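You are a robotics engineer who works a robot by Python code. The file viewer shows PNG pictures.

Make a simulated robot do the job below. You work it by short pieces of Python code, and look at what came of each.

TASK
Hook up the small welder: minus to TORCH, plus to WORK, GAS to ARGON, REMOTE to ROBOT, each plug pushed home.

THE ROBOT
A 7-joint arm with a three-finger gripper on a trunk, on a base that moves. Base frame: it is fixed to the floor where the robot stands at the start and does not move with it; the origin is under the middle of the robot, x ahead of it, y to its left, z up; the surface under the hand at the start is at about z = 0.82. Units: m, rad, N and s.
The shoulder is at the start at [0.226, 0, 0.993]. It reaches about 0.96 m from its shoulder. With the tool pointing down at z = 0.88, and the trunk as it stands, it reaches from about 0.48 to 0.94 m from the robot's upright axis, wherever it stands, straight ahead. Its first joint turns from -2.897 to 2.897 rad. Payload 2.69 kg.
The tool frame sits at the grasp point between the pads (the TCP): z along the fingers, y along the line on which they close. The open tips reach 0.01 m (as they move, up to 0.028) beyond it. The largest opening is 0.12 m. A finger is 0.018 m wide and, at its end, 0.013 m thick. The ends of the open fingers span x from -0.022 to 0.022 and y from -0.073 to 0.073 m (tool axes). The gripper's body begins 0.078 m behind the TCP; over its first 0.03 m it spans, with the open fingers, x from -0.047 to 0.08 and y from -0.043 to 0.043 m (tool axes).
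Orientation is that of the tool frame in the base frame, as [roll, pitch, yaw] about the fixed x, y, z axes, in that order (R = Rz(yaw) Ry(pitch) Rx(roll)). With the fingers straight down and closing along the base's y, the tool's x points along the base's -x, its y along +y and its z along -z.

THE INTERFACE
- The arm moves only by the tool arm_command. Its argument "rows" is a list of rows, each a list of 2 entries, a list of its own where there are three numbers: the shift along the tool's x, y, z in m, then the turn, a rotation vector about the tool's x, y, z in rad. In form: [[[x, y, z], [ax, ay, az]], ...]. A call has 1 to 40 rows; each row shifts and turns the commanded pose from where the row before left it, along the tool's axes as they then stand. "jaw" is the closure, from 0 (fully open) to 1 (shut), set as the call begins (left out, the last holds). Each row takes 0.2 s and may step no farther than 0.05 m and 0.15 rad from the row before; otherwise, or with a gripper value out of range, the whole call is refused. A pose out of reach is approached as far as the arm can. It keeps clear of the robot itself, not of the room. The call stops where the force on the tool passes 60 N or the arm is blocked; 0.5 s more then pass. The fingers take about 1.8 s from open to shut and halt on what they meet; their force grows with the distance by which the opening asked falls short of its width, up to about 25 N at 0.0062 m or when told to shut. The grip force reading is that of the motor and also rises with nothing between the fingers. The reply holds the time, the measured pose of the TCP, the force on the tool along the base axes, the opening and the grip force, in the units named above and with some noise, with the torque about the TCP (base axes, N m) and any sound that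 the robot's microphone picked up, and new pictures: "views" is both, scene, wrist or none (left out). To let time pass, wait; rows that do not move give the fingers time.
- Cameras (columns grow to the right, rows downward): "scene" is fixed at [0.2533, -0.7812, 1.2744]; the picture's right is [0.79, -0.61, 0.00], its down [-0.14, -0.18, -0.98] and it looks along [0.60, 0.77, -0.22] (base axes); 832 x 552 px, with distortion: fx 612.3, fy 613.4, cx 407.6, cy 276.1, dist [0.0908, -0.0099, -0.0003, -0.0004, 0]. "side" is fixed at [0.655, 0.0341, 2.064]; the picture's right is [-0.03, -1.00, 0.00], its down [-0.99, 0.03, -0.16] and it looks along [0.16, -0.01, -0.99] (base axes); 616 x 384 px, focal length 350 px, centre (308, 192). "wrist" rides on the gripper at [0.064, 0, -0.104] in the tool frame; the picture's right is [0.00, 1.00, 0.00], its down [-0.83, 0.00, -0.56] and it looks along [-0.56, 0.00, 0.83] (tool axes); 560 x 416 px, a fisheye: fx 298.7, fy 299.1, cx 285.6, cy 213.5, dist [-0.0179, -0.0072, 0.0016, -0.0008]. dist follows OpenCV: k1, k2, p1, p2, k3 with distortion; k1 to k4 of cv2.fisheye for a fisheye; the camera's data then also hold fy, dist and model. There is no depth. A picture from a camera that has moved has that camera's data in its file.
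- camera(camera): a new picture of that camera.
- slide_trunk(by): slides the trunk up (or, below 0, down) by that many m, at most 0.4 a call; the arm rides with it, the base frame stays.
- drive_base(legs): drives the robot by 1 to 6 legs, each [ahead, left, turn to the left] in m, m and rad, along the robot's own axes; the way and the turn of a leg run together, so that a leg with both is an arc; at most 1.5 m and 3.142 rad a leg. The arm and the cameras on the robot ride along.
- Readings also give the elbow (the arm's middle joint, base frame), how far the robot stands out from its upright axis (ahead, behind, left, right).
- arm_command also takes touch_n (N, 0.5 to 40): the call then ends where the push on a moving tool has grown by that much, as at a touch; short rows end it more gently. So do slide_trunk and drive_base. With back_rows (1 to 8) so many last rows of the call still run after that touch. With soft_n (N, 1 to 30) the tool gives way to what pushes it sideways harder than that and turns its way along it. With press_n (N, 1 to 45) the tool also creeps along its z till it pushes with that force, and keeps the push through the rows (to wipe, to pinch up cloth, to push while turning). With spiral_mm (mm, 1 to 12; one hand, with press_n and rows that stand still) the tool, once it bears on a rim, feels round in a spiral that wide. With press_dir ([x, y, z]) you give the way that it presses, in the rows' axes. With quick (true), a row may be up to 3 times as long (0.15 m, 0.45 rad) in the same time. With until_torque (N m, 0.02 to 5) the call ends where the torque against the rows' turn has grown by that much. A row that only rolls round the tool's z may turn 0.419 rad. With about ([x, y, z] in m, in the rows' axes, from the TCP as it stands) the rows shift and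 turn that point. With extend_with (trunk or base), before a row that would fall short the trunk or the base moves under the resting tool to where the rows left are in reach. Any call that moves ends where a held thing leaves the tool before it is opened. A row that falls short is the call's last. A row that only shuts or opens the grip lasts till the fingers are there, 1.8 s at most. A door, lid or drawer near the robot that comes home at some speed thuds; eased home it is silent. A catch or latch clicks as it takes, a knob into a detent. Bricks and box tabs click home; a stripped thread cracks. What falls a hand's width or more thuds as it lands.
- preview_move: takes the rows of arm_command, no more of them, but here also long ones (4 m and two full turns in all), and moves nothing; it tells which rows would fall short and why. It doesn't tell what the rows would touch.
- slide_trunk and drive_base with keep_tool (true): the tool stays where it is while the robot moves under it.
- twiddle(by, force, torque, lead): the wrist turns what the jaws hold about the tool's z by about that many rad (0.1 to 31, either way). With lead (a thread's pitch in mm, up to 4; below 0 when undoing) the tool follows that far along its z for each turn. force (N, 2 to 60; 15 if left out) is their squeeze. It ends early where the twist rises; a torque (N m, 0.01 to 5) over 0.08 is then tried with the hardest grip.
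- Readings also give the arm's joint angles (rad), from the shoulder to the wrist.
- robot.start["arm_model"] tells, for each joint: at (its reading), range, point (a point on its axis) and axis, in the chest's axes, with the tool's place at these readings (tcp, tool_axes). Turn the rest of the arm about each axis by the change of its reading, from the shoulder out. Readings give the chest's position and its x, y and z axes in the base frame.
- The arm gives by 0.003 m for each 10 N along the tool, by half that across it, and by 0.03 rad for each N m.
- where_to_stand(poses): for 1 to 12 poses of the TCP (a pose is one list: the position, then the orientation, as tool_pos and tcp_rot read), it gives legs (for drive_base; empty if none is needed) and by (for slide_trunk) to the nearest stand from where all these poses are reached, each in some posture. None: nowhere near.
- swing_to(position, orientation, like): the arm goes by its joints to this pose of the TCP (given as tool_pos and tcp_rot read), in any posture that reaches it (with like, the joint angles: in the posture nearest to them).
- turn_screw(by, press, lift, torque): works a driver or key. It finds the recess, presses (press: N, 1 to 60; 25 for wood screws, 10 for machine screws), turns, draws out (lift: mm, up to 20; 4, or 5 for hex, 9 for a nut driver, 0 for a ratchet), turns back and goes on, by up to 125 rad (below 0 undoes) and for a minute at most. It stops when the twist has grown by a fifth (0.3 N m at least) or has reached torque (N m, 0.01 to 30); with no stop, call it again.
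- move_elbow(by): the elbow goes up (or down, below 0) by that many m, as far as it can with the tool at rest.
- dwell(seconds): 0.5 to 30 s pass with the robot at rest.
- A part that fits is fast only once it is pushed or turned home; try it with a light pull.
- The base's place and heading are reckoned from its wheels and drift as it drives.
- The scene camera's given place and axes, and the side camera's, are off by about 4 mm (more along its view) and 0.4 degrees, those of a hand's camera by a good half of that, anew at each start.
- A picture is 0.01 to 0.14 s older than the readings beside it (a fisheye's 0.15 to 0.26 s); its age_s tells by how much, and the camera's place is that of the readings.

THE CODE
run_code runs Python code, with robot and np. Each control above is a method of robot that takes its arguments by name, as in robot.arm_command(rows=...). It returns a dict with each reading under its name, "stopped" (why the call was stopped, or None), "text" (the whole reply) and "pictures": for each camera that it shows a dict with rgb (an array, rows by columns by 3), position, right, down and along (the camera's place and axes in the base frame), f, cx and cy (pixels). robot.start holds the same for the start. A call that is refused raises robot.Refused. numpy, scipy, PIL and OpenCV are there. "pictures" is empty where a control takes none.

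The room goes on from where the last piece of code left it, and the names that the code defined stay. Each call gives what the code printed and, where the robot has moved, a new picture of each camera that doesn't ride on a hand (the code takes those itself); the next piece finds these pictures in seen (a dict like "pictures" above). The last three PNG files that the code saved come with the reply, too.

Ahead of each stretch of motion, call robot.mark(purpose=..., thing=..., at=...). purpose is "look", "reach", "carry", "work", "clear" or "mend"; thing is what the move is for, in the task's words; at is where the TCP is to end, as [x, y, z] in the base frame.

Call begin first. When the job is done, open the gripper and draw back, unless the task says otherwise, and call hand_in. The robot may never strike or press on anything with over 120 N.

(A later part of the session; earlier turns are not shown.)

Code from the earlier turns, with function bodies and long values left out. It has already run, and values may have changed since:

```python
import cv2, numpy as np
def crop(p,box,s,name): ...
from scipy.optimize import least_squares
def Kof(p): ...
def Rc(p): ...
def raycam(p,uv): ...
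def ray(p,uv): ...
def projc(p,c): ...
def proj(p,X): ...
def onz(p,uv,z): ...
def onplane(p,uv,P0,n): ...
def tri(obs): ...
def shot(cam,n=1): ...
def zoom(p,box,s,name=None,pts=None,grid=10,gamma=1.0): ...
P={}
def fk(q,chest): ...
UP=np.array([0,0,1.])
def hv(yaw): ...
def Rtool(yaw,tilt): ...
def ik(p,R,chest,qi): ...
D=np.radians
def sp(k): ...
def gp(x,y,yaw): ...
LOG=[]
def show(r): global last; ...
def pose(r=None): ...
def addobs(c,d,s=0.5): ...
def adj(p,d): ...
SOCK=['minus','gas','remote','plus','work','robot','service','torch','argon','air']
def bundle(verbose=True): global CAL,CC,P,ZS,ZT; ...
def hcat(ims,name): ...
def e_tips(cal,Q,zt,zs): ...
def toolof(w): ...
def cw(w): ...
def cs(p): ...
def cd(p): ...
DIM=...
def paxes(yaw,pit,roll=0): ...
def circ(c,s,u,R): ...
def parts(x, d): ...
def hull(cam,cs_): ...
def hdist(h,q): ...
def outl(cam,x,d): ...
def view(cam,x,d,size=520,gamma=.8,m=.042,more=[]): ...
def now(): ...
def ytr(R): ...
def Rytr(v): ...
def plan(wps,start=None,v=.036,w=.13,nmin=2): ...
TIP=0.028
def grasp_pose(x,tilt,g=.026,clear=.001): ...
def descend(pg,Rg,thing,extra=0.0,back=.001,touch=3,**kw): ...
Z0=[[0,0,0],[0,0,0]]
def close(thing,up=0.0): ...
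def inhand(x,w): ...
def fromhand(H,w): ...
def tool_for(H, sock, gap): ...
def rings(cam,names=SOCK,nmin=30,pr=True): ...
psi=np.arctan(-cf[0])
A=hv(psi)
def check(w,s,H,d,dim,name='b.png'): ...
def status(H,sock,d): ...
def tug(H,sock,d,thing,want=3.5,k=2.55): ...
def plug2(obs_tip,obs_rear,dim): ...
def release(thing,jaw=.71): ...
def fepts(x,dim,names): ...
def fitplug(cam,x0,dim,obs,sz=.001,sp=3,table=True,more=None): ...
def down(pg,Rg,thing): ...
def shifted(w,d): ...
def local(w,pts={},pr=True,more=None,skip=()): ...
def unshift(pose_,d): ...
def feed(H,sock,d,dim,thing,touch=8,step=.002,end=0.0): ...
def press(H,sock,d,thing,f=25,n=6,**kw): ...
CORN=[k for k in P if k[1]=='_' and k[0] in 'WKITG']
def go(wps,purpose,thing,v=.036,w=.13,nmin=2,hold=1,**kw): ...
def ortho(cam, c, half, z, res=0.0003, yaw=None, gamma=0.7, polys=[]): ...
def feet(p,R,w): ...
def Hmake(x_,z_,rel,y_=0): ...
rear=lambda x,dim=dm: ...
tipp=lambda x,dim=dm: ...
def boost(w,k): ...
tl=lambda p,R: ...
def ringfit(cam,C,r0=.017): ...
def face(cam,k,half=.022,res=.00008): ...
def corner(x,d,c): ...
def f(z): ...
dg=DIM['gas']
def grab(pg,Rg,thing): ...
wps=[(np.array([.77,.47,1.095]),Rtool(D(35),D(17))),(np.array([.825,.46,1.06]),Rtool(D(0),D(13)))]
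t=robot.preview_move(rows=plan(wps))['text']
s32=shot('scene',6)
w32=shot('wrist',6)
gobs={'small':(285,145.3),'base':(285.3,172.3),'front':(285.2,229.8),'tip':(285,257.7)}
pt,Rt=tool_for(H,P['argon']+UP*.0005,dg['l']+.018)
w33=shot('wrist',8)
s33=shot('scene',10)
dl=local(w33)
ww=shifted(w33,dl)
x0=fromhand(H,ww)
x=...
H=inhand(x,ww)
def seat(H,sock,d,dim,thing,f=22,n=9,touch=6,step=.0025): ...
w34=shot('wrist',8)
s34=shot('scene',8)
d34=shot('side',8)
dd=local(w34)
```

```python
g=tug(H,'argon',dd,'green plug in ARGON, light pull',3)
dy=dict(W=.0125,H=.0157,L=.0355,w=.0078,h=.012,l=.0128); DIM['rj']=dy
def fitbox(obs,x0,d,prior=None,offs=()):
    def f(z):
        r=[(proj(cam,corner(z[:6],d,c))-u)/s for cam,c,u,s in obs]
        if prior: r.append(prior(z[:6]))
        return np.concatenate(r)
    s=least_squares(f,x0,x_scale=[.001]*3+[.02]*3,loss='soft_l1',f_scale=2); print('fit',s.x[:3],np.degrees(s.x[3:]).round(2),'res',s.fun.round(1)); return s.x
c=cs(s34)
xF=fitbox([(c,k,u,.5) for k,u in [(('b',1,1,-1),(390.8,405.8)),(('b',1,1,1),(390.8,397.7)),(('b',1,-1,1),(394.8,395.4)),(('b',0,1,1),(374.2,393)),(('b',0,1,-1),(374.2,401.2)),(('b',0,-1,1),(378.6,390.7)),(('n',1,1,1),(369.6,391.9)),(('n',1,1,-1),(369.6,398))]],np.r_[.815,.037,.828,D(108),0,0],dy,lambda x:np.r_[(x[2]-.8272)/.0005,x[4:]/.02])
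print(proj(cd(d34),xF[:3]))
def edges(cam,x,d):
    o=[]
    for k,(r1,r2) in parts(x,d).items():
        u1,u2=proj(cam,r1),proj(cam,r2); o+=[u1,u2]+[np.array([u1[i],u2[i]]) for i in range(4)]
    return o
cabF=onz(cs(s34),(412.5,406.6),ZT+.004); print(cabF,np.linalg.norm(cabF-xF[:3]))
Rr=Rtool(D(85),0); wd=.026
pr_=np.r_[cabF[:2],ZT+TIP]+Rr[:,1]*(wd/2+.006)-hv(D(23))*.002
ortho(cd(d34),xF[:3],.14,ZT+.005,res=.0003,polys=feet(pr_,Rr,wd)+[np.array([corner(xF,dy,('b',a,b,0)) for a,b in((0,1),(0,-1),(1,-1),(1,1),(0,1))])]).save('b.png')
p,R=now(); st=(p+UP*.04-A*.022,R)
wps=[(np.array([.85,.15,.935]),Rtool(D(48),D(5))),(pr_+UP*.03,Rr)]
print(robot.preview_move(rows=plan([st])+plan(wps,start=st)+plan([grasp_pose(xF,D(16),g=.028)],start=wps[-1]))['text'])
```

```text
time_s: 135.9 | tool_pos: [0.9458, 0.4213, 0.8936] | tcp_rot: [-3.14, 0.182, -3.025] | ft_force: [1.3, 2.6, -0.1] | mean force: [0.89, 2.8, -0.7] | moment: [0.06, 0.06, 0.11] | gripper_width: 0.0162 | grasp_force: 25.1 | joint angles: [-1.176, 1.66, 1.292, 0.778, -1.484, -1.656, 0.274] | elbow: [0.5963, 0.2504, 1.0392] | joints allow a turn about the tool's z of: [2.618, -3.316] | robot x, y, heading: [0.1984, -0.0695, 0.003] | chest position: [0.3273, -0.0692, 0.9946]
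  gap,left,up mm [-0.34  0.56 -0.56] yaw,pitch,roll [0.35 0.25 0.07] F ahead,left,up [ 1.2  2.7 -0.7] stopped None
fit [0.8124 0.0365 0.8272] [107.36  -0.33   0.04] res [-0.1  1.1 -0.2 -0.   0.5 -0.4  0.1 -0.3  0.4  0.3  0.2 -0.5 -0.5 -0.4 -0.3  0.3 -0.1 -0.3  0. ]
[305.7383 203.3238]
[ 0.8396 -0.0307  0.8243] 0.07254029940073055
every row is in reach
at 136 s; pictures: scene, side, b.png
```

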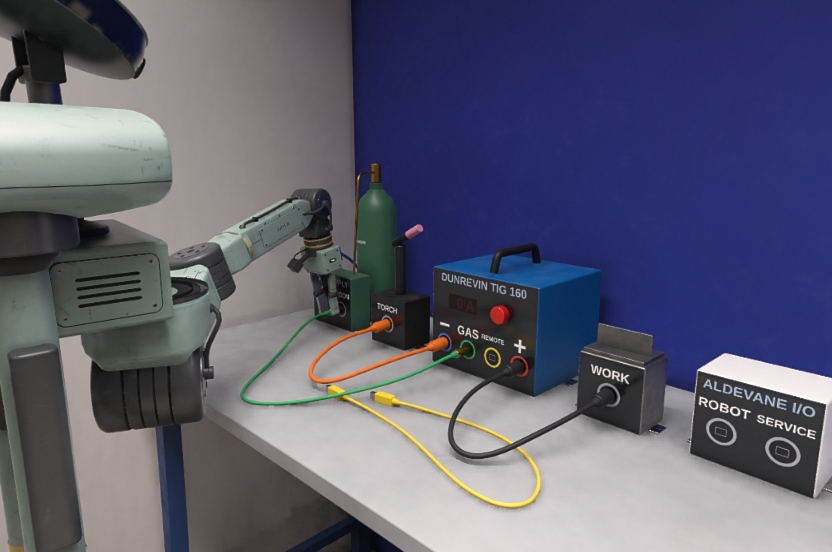

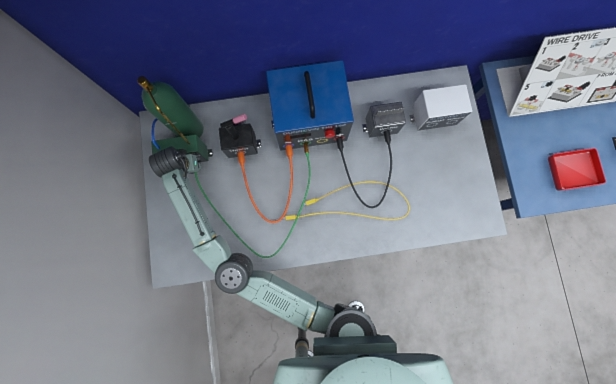

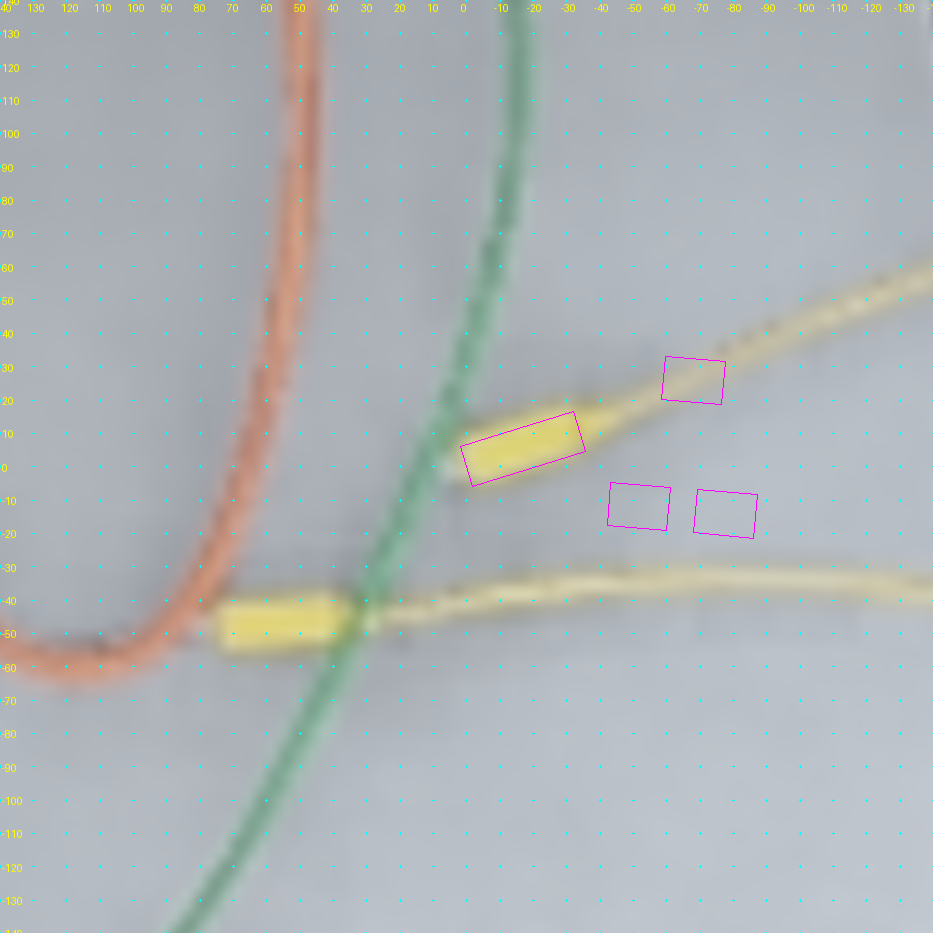

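```python
cabF=np.array([.8435,-.038,ZT+.004])
pr_=np.r_[cabF[:2],ZT+TIP]+Rr[:,1]*(.0278/2+.006)-hv(D(23))*.002
release('green plug in ARGON',jaw=.765)
r=go([(np.array([.85,.15,.935]),Rtool(D(48),D(5))),(pr_+UP*.052+[0,.03,0],Rtool(D(80),D(1))),(pr_+UP*.022,Rr)],'reach','yellow lead, plug for ROBOT')
w35=shot('wrist',6); s35=shot('scene',6)
hcat([ortho(cw(w35),cabF,.1,ZT+.004,res=.00022,yaw=D(85),polys=feet(pr_,Rr,last['gripper_width'])),zoom(s35,(360,365,430,425),11,None,gamma=.8)],'b.png')
hcat([view(cs(s35),np.r_[P['argon'],psi,0],dg,700,gamma=.7)],'a.png')
```

```text
time_s: 137.7 | tool_pos: [0.923, 0.4188, 0.9322] | tcp_rot: [-3.14, 0.183, -3.02] | ft_force: [-0.9, 0.0, -0.9] | moment: [-0.04, -0.04, -0.01] | gripper_width: 0.028 | grasp_force: 0.1 | joint angles: [-1.236, 1.696, 1.246, 0.859, -1.499, -1.723, 0.244] | elbow: [0.5747, 0.2564, 1.0513] | joints allow a turn about the tool's z of: [2.618, -3.142] | robot x, y, heading: [0.1983, -0.0695, 0.003] | chest position: [0.3272, -0.0694, 0.9946]
time_s: 141.4 | tool_pos: [0.8188, -0.0363, 0.8729] | tcp_rot: [3.134, -0.004, -1.66] | ft_force: [0.3, 0.1, 0.8] | moment: [-0.01, -0.03, 0.05] | gripper_width: 0.028 | grasp_force: 0.0 | joint angles: [-1.201, 1.873, 1.415, 2.129, -1.915, -1.539, -2.429] | elbow: [0.5837, 0.2375, 1.1064] | joints allow a turn about the tool's z of: [5.411, -0.524] | robot x, y, heading: [0.1983, -0.0695, 0.003] | chest position: [0.3272, -0.0693, 0.9944]
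17 rows; now [ 0.8189 -0.0381  0.8719] [84.96 -0.18  0.3 ] err mm [-2.9 -1.1  1.6] deg [-0.04 -0.18  0.3 ]
at 141 s; pictures: scene, side, b.png, a.png
```

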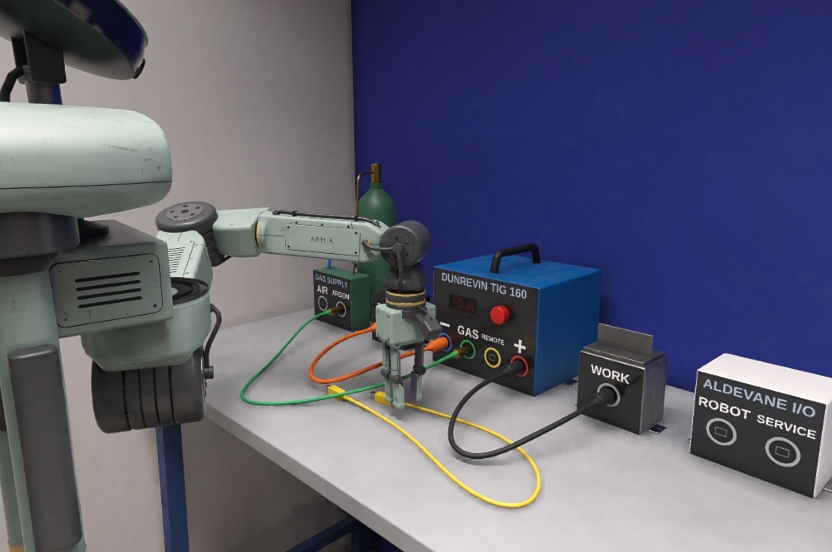

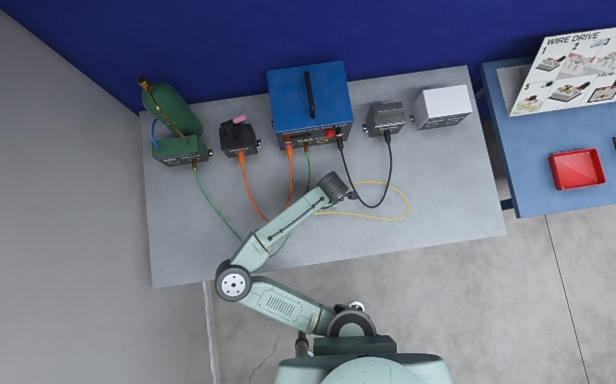

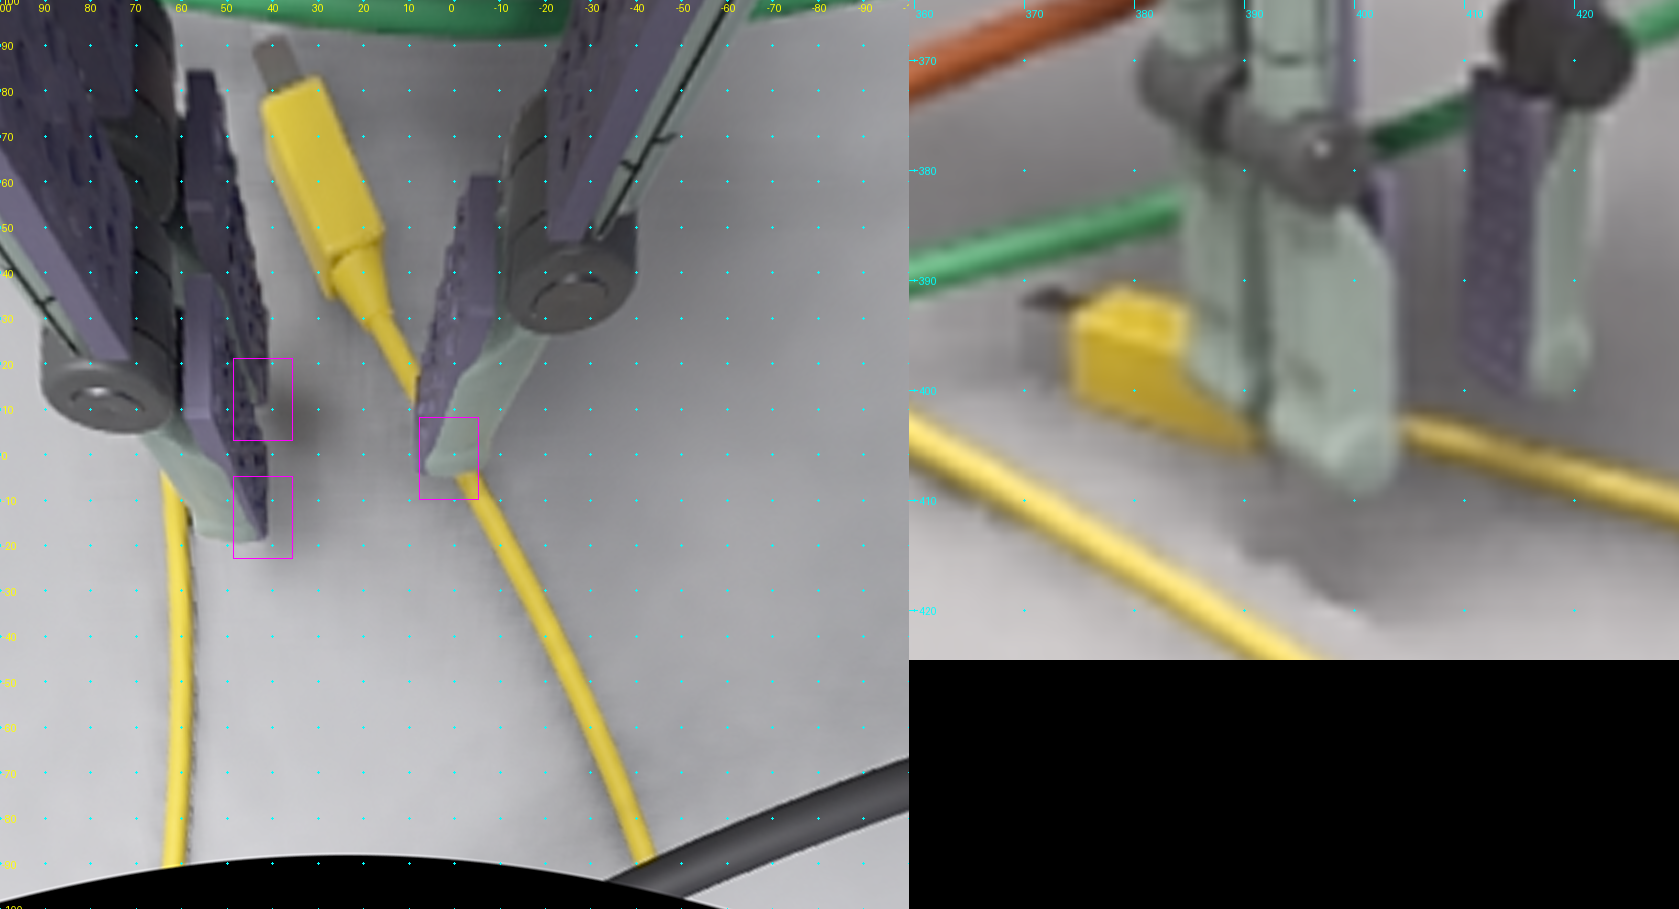

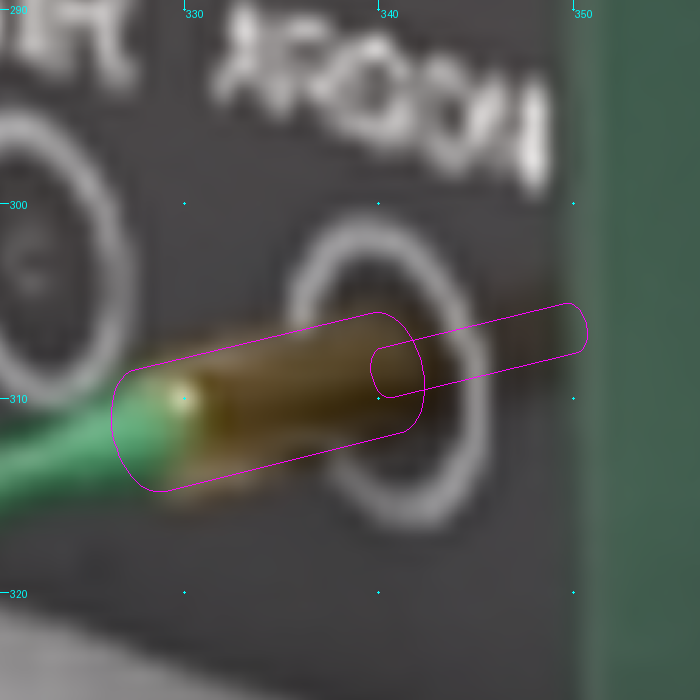

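```python
p1=pr_+hv(D(175))*.002+hv(D(85))*.001+UP*.0058
r=go([(p1,Rr)],'reach','yellow lead, plug for ROBOT',v=.01,hold=0)
def stroke(dirn,dist,thing,f=3,n0=3,step=.0015):
    p,R=now(); n=int(np.ceil(dist/step)); robot.mark(purpose='work',thing=thing,at=(p+dirn*dist).tolist())
    r=show(robot.arm_command(rows=[Z0]*n0+[[(R.T@dirn*dist/n).tolist(),[0,0,0]]]*n+[Z0],press_n=f,press_dir=(R.T@-UP).tolist())); print(now()[0],now()[0]-p); return r
r=stroke(hv(D(22)),.009,'yellow plug, rolled onto its flat side')
w36=shot('wrist',4); s36=shot('scene',6)
hcat([zoom(w36,(200,130,380,330),5,None,gamma=.9),zoom(s36,(360,365,430,425),11,None,gamma=.8)],'b.png')
```

```text
time_s: 142.5 | tool_pos: [0.8195, -0.0339, 0.854] | tcp_rot: [3.141, 0.004, -1.66] | ft_force: [0.1, -0.3, -0.2] | moment: [-0.01, 0.02, 0.02] | gripper_width: 0.028 | grasp_force: 0.0 | joint angles: [-1.199, 1.854, 1.452, 2.145, -1.869, -1.518, -2.435] | elbow: [0.5835, 0.2383, 1.1003] | joints allow a turn about the tool's z of: [5.411, -0.524] | robot x, y, heading: [0.1983, -0.0695, 0.003] | chest position: [0.3273, -0.0694, 0.9944]
4 rows; now [ 0.8208 -0.0349  0.855 ] [84.82  0.27  0.07] err mm [0.8 1.  1. ] deg [-0.18  0.27  0.07]
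time_s: 144.7 | tool_pos: [0.8276, -0.0304, 0.8528] | tcp_rot: [3.141, 0.004, -1.662] | ft_force: [-1.1, -0.6, 4.1] | moment: [0.0, -0.03, 0.01] | gripper_width: 0.028 | grasp_force: 0.0 | joint angles: [-1.19, 1.847, 1.461, 2.121, -1.861, -1.522, -2.416] | elbow: [0.5881, 0.2417, 1.0958] | joints allow a turn about the tool's z of: [5.411, -0.524] | robot x, y, heading: [0.1983, -0.0695, 0.003] | chest position: [0.3271, -0.0694, 0.9944]
[ 0.8262 -0.0319  0.8523] [ 0.0054  0.003  -0.0027]
at 145 s; pictures: scene, side, b.png
```

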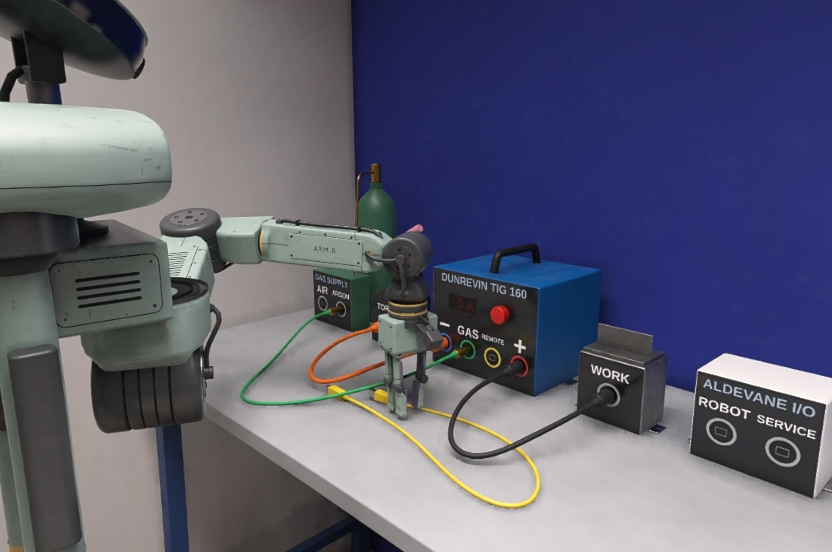

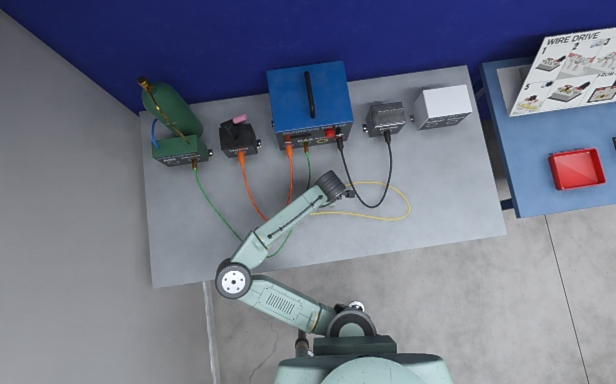

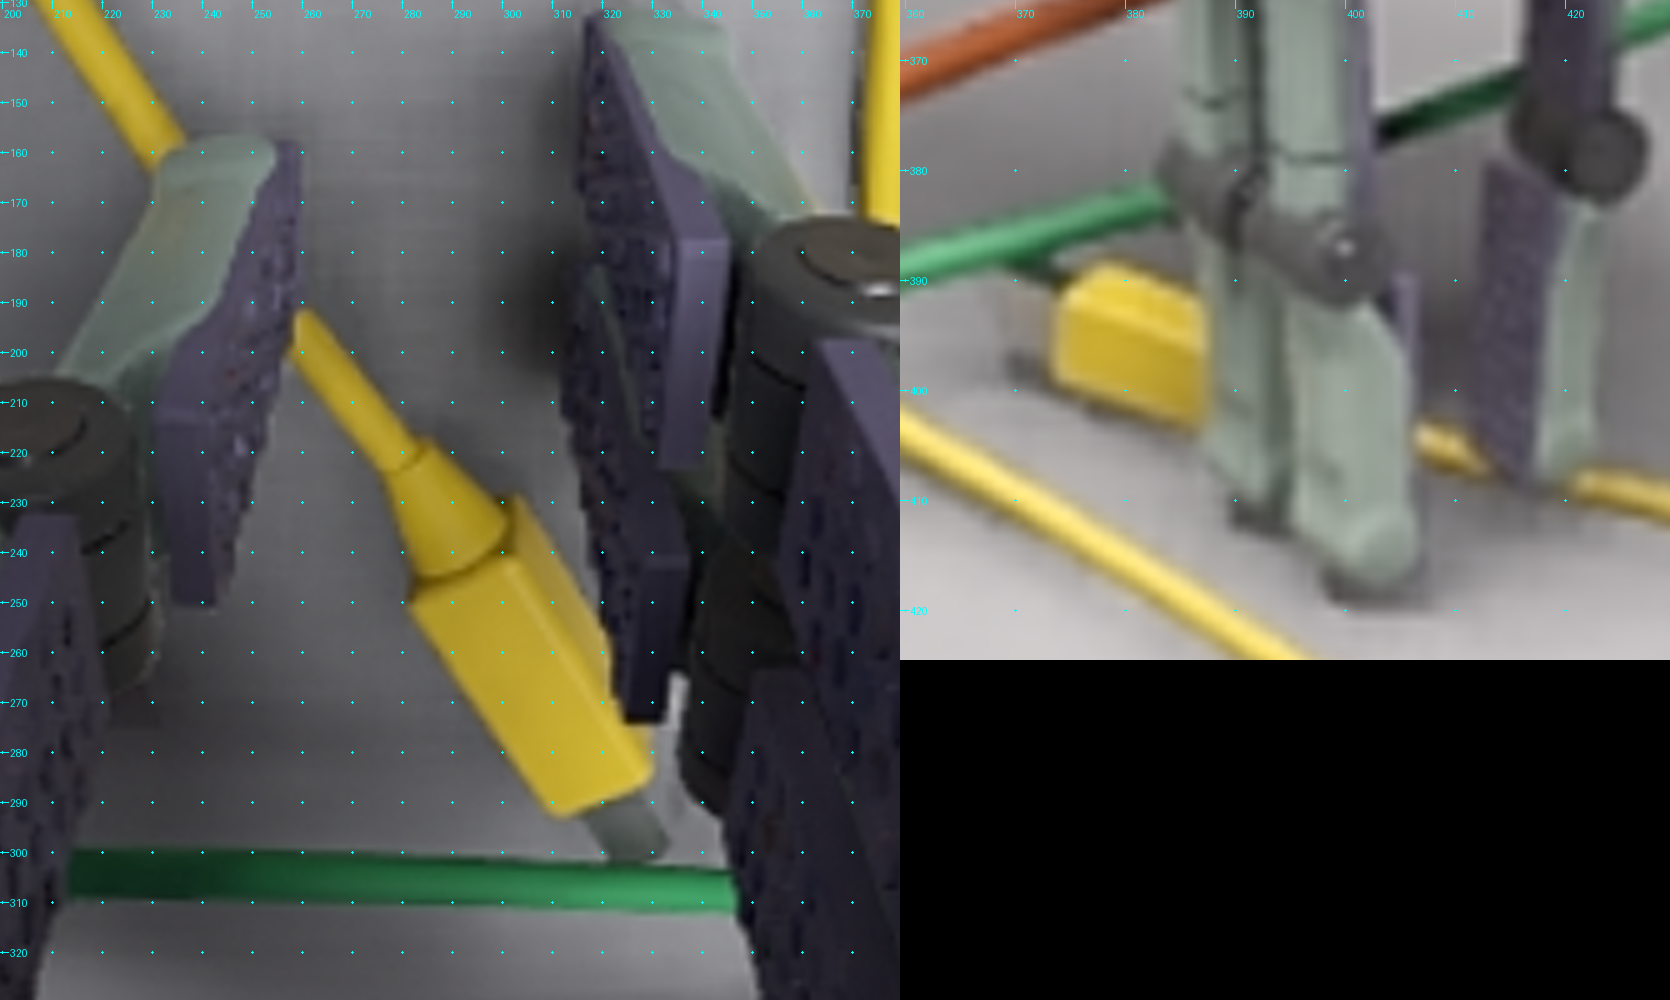

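```python
hcat([ortho(cw(w35),cabF,.1,ZT+.004,res=.00022,yaw=D(85),polys=feet(p1,Rr,.028)),ortho(cw(w36),cabF,.1,ZT+.003,res=.00022,yaw=D(85),polys=feet(*now(),.028))],'b.png')
c=cw(w36)
x=fitbox([(c,k,u,.7) for k,u in [(('b',1,1,-1),(303,228)),(('b',1,1,1),(301.5,240.3)),(('b',1,-1,1),(281,250)),(('b',0,1,1),(330.5,284.7)),(('b',0,-1,1),(311,294))]]+[(cs(s36),k,u,.7) for k,u in [(('b',0,1,1),(373.4,390.5)),(('b',0,1,-1),(373.4,399)),(('b',0,-1,1),(378.4,388.3))]],xF,dy,lambda x:np.r_[(x[2]-.831)/.003])
hcat([zoom(s35,(400,385,470,435),12,None,gamma=.8),zoom(s36,(400,385,470,435),12,None,gamma=.8)],'a.png')
```

```text
fit [0.8108 0.0374 0.8308] [115.11   8.78  -0.64] res [-1.1 -2.3  0.3  0.4  0.2 -0.3 -0.1  2.9  0.4  0.4  1.1  1.1 -0.4  0.6 -0.8  0.5 -0.1]
at 145 s; pictures: b.png, a.png
```

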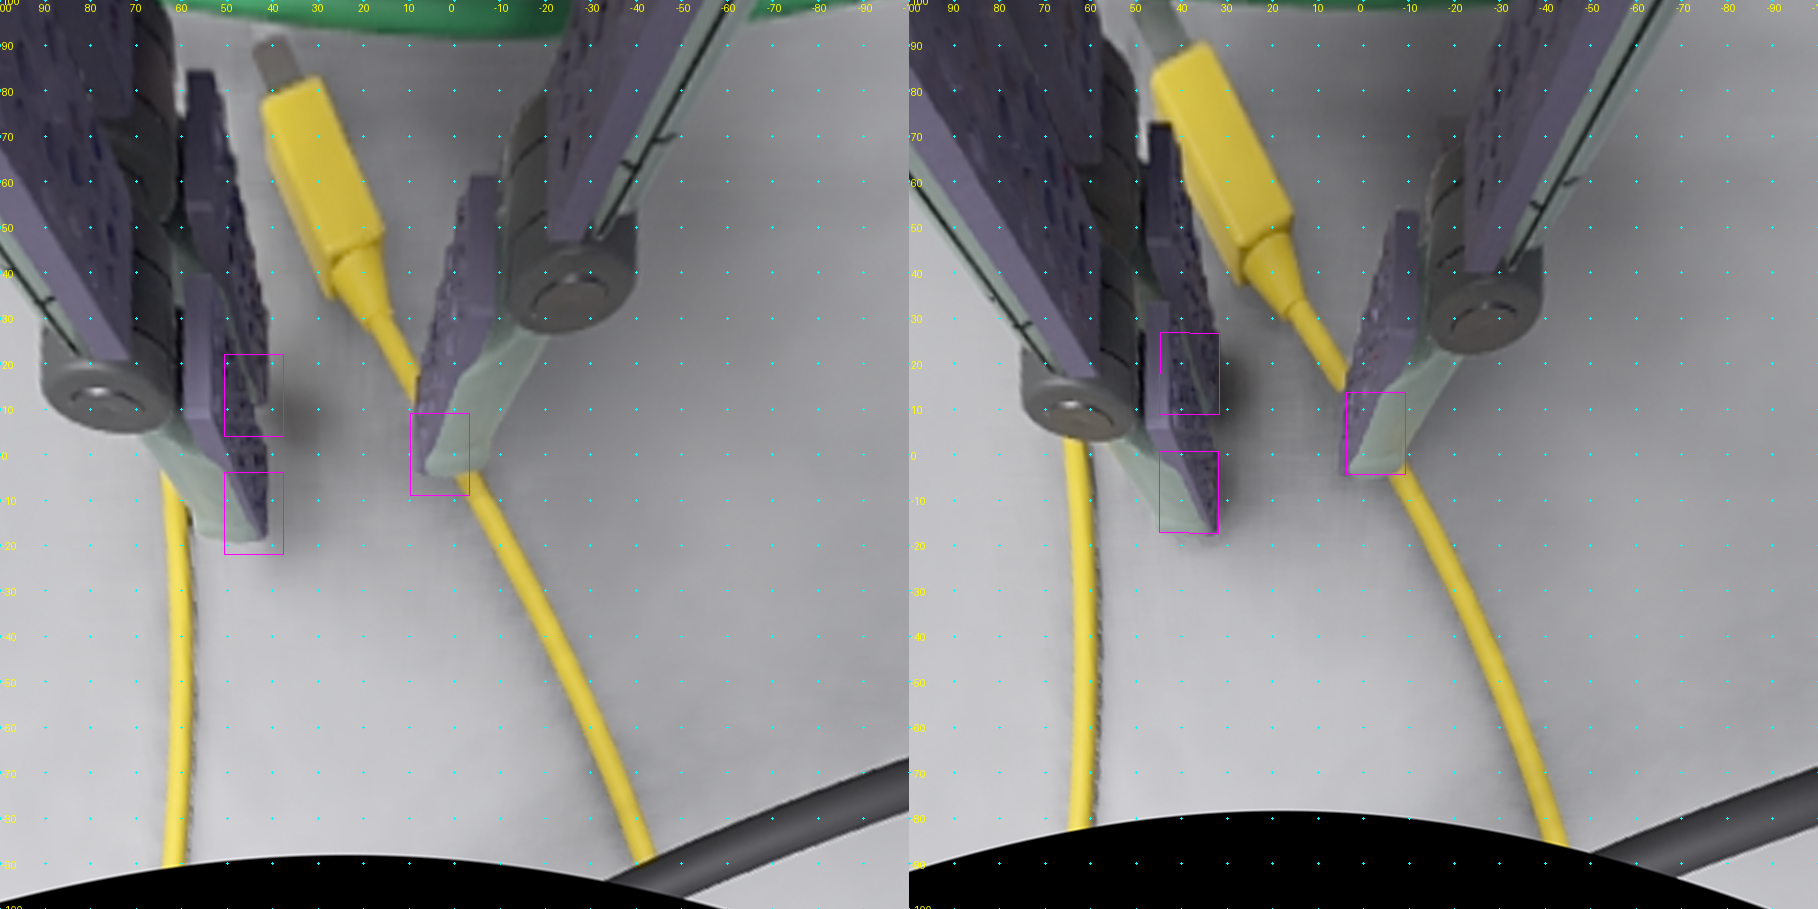

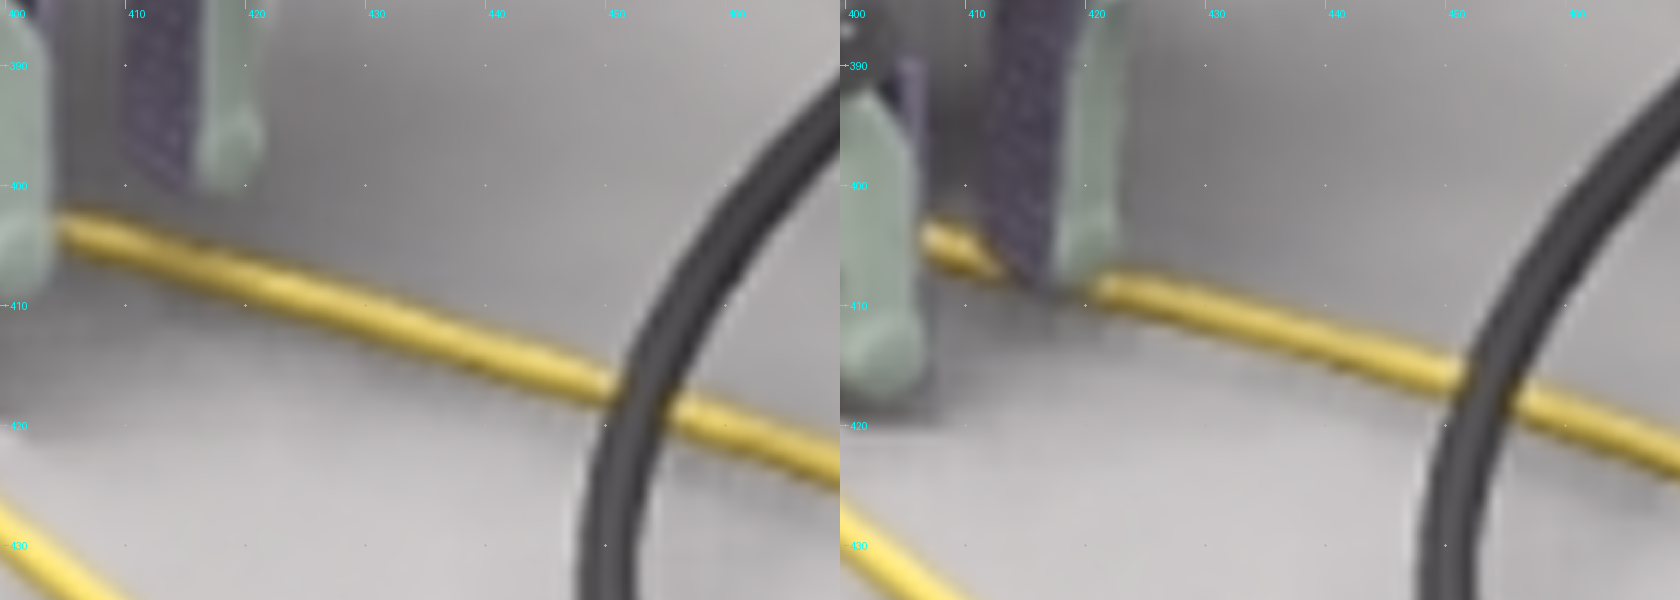

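```python
def at_point(G,yaw,tilt,roll,zt=.0235):
    R=Rytr([yaw,tilt,roll]); return np.array(G)-R[:,2]*zt,R
p,R=now(); yw=D(109)
Gc=cabF+hv(D(85))*.006+hv(D(175))*(-.0005)
ppin,Rpin=np.r_[Gc[:2],ZT+TIP+.001],Rtool(yw,0)
wA=[(p+UP*.009+hv(D(20))*.004,Rtool(D(90),0)),(ppin+UP*.011,Rtool(D(104),0)),(ppin,Rpin)]
Gs=np.array([.73,-.07,ZT+.0165])
def rollpath(G0,y0,G1,y1,roll,lift=.012,n=6):
    o=[]
    for t in np.linspace(0,1,n+1)[1:]:
        u=min(1,t*1.4); u=u*u*(3-2*u); G=G0+(G1-G0)*u; G[2]=G0[2]+(G1[2]-G0[2])*min(1,t*2.5)+lift*np.sin(np.pi*t)
        o.append(at_point(G,y0+(y1-y0)*u,0,roll*t**1.6))
    return o
wB=rollpath(np.r_[Gc[:2],ZT+.0055],yw,Gs,D(97),D(62))
rows=plan(wA,v=.012)+plan(wB,start=wA[-1],v=.025,w=.11); print(len(rows)); print(robot.preview_move(rows=rows)['text'])
chest=np.array([.3265,-.0694,.9935]); q=np.array(last['joint angles'])
for pp,RR in wA+wB:
    q,e=ik(pp,RR,chest,q); pts=fk(q,chest)[2]; print(q.round(2),round(e,4),'elbow',pts[3].round(2),'wrist',pts[5].round(3))
```

```text
19
every row is in reach
[-1.19  1.87  1.45  2.1  -1.89 -1.52 -2.49] 0.0 elbow [0.59 0.24 1.1 ] wrist [ 0.83  -0.031  1.097]
[-1.16  1.89  1.48  2.06 -1.9  -1.5  -2.71] 0.0 elbow [0.59 0.23 1.11] wrist [ 0.845 -0.032  1.096]
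[-1.16  1.89  1.51  2.07 -1.88 -1.47 -2.8 ] 0.0 elbow [0.6  0.23 1.11] wrist [ 0.845 -0.032  1.085]
[-1.16  1.89  1.48  2.06 -1.95 -1.52 -2.77] 0.0 elbow [0.59 0.23 1.11] wrist [ 0.844 -0.033  1.095]
[-1.16  1.88  1.46  2.07 -2.07 -1.59 -2.73] 0.0 elbow [0.6  0.23 1.11] wrist [ 0.84  -0.038  1.1  ]
[-1.13  1.86  1.47  2.07 -2.19 -1.68 -2.7 ] 0.0 elbow [0.61 0.23 1.1 ] wrist [ 0.844 -0.047  1.091]
[-1.06  1.82  1.53  2.   -2.31 -1.77 -2.67] 0.0 elbow [0.63 0.22 1.08] wrist [ 0.869 -0.052  1.066]
[-0.97  1.74  1.63  1.85 -2.41 -1.9  -2.64] 0.0 elbow [0.66 0.2  1.05] wrist [ 0.916 -0.047  1.022]
[-0.87  1.71  1.79  1.68 -2.56 -2.01 -2.58] 0.0 elbow [0.68 0.18 1.04] wrist [ 0.957 -0.042  0.958]
at 145 s; pictures: scene, side
```

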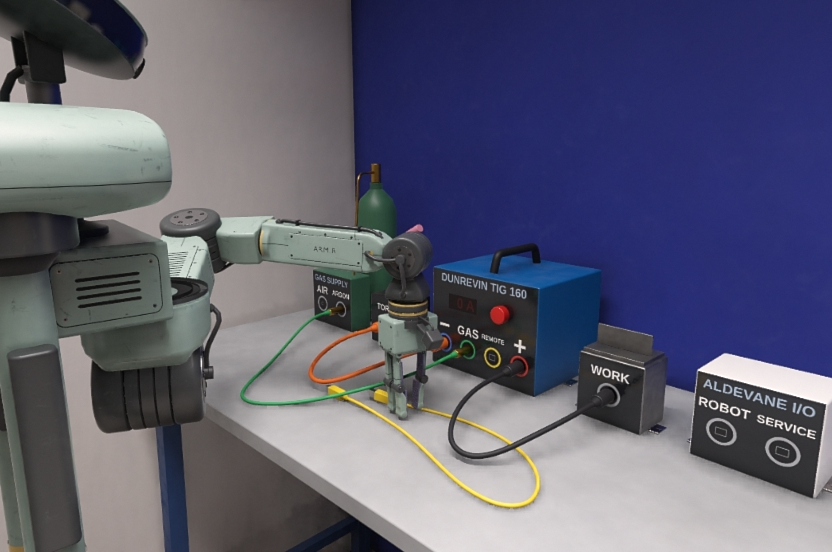

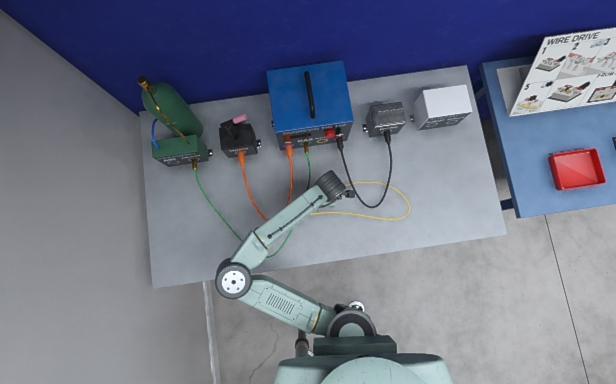

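```python
Gs=np.array([.705,-.07,ZT+.0165])
wB=rollpath(np.r_[Gc[:2],ZT+.0055],yw,Gs,D(95),D(58))
xg_=np.r_[.71,0.002,.8265,D(90),0]
wC=[at_point(Gs+[.02,0,.03],D(95),0,D(45)),(grasp_pose(xg_,D(8))[0]+UP*.03,Rtool(D(92),D(8))),grasp_pose(xg_,D(8))]
q=np.array(last['joint angles'])
for pp,RR in wA+wB+wC:
    q,e=ik(pp,RR,chest,q); pts=fk(q,chest)[2]; print(q.round(2),round(e,4),'elbow',pts[3].round(2),'wrist',pts[5].round(3))
rows=plan(wA,v=.012)+plan(wB,start=wA[-1],v=.025,w=.11)+plan(wC,start=wB[-1]); t=robot.preview_move(rows=rows)['text']; print(len(rows),t)
r=go(wA,'reach','yellow lead, plug for ROBOT',v=.01,w=.1,hold=0,touch_n=8)
w37=shot('wrist',3)
zoom(w37,(200,90,380,330),4,'a.png',gamma=.9)
```

```text
[-1.19  1.87  1.45  2.1  -1.89 -1.52 -2.49] 0.0 elbow [0.59 0.24 1.1 ] wrist [ 0.83  -0.031  1.097]
[-1.16  1.89  1.48  2.06 -1.9  -1.5  -2.71] 0.0 elbow [0.59 0.23 1.11] wrist [ 0.845 -0.032  1.096]
[-1.16  1.89  1.51  2.07 -1.88 -1.47 -2.8 ] 0.0 elbow [0.6  0.23 1.11] wrist [ 0.845 -0.032  1.085]
[-1.17  1.89  1.48  2.07 -1.95 -1.52 -2.77] 0.0 elbow [0.59 0.23 1.11] wrist [ 0.84  -0.033  1.095]
[-1.18  1.88  1.44  2.12 -2.06 -1.58 -2.73] 0.0 elbow [0.59 0.23 1.11] wrist [ 0.826 -0.039  1.1  ]
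[-1.17  1.87  1.44  2.15 -2.19 -1.66 -2.7 ] 0.0 elbow [0.59 0.23 1.1 ] wrist [ 0.819 -0.05   1.093]
[-1.11  1.83  1.5   2.11 -2.3  -1.74 -2.68] 0.0 elbow [0.61 0.23 1.09] wrist [ 0.837 -0.058  1.071]
[-1.02  1.77  1.6   1.97 -2.4  -1.85 -2.65] 0.0 elbow [0.64 0.21 1.06] wrist [ 0.882 -0.055  1.031]
[-0.93  1.69  1.71  1.82 -2.51 -1.98 -2.64] 0.0 elbow [0.67 0.2  1.03] wrist [ 0.924 -0.051  0.974]
[-0.98  1.78  1.58  1.87 -2.44 -1.92 -2.64] 0.0 elbow [0.65 0.2  1.07] wrist [ 0.907 -0.054  1.05 ]
[-1.32  1.8   1.22  2.45 -1.94 -1.74 -2.78] 0.0 elbow [0.55 0.26 1.09] wrist [ 0.711 -0.06   1.115]
[-1.32  1.76  1.3   2.49 -1.85 -1.71 -2.76] 0.0 elbow [0.55 0.26 1.07] wrist [ 0.71  -0.06   1.085]
30 every row is in reach
time_s: 146.7 | tool_pos: [0.8444, -0.0299, 0.8488] | tcp_rot: [-3.14, 0.0, -1.237] | ft_force: [0.0, -0.5, 0.2] | moment: [0.02, -0.02, 0.02] | gripper_width: 0.028 | grasp_force: 0.1 | joint angles: [-1.159, 1.883, 1.51, 2.063, -1.874, -1.475, -2.803] | elbow: [0.5964, 0.2312, 1.1062] | joints allow a turn about the tool's z of: [5.76, -0.175] | robot x, y, heading: [0.1984, -0.0695, 0.003] | chest position: [0.3273, -0.0694, 0.9944]
7 rows; now [ 0.8459 -0.0313  0.8498] [109.14  -0.11  -0.04] err mm [1.3 0.8 0.5] deg [ 0.14 -0.11 -0.04]
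at 147 s; pictures: scene, side, a.png
```

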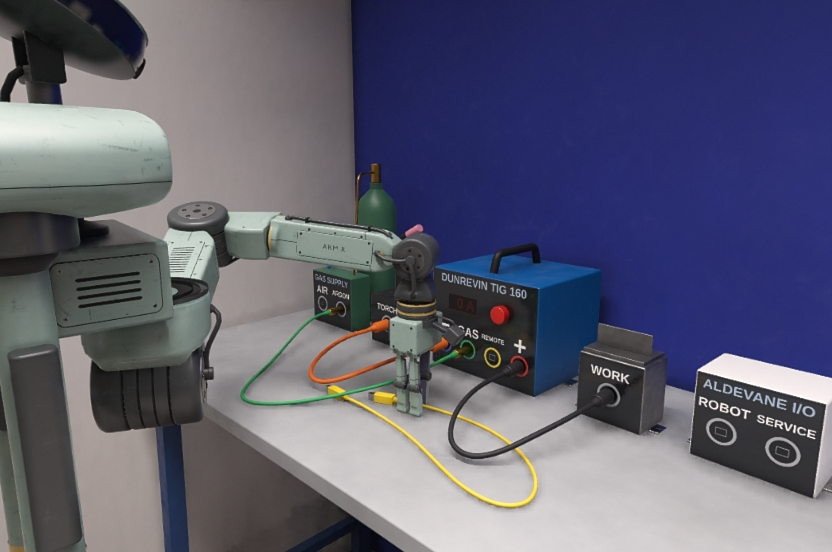

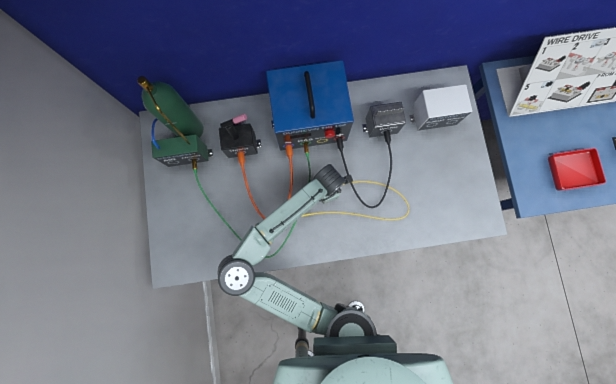

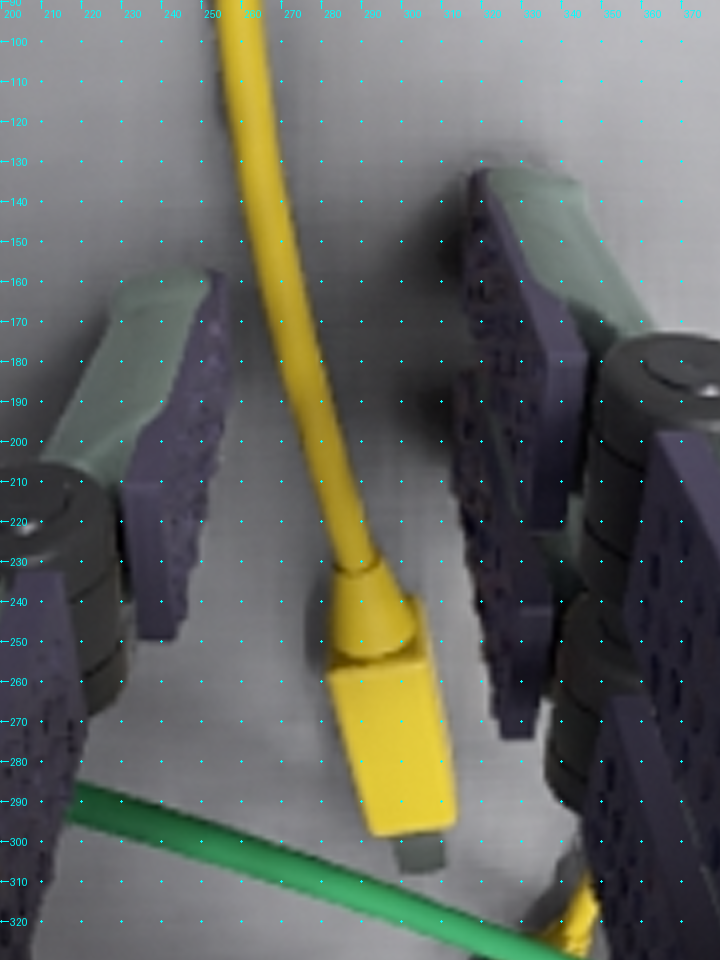

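```python
from PIL import Image
w=shot('wrist',3); s=shot('scene',3); d=shot('side',3)
Image.fromarray(np.asarray(w['rgb']).astype(np.uint8)).resize((1120,832),Image.LANCZOS).save('w.png')
Image.fromarray(np.asarray(s['rgb']).astype(np.uint8)).resize((1248,828),Image.LANCZOS).save('s.png')
Image.fromarray(np.asarray(d['rgb']).astype(np.uint8)).resize((1232,768),Image.LANCZOS).save('d.png')
```

```text
at 147 s; pictures: w.png, s.png, d.png
```

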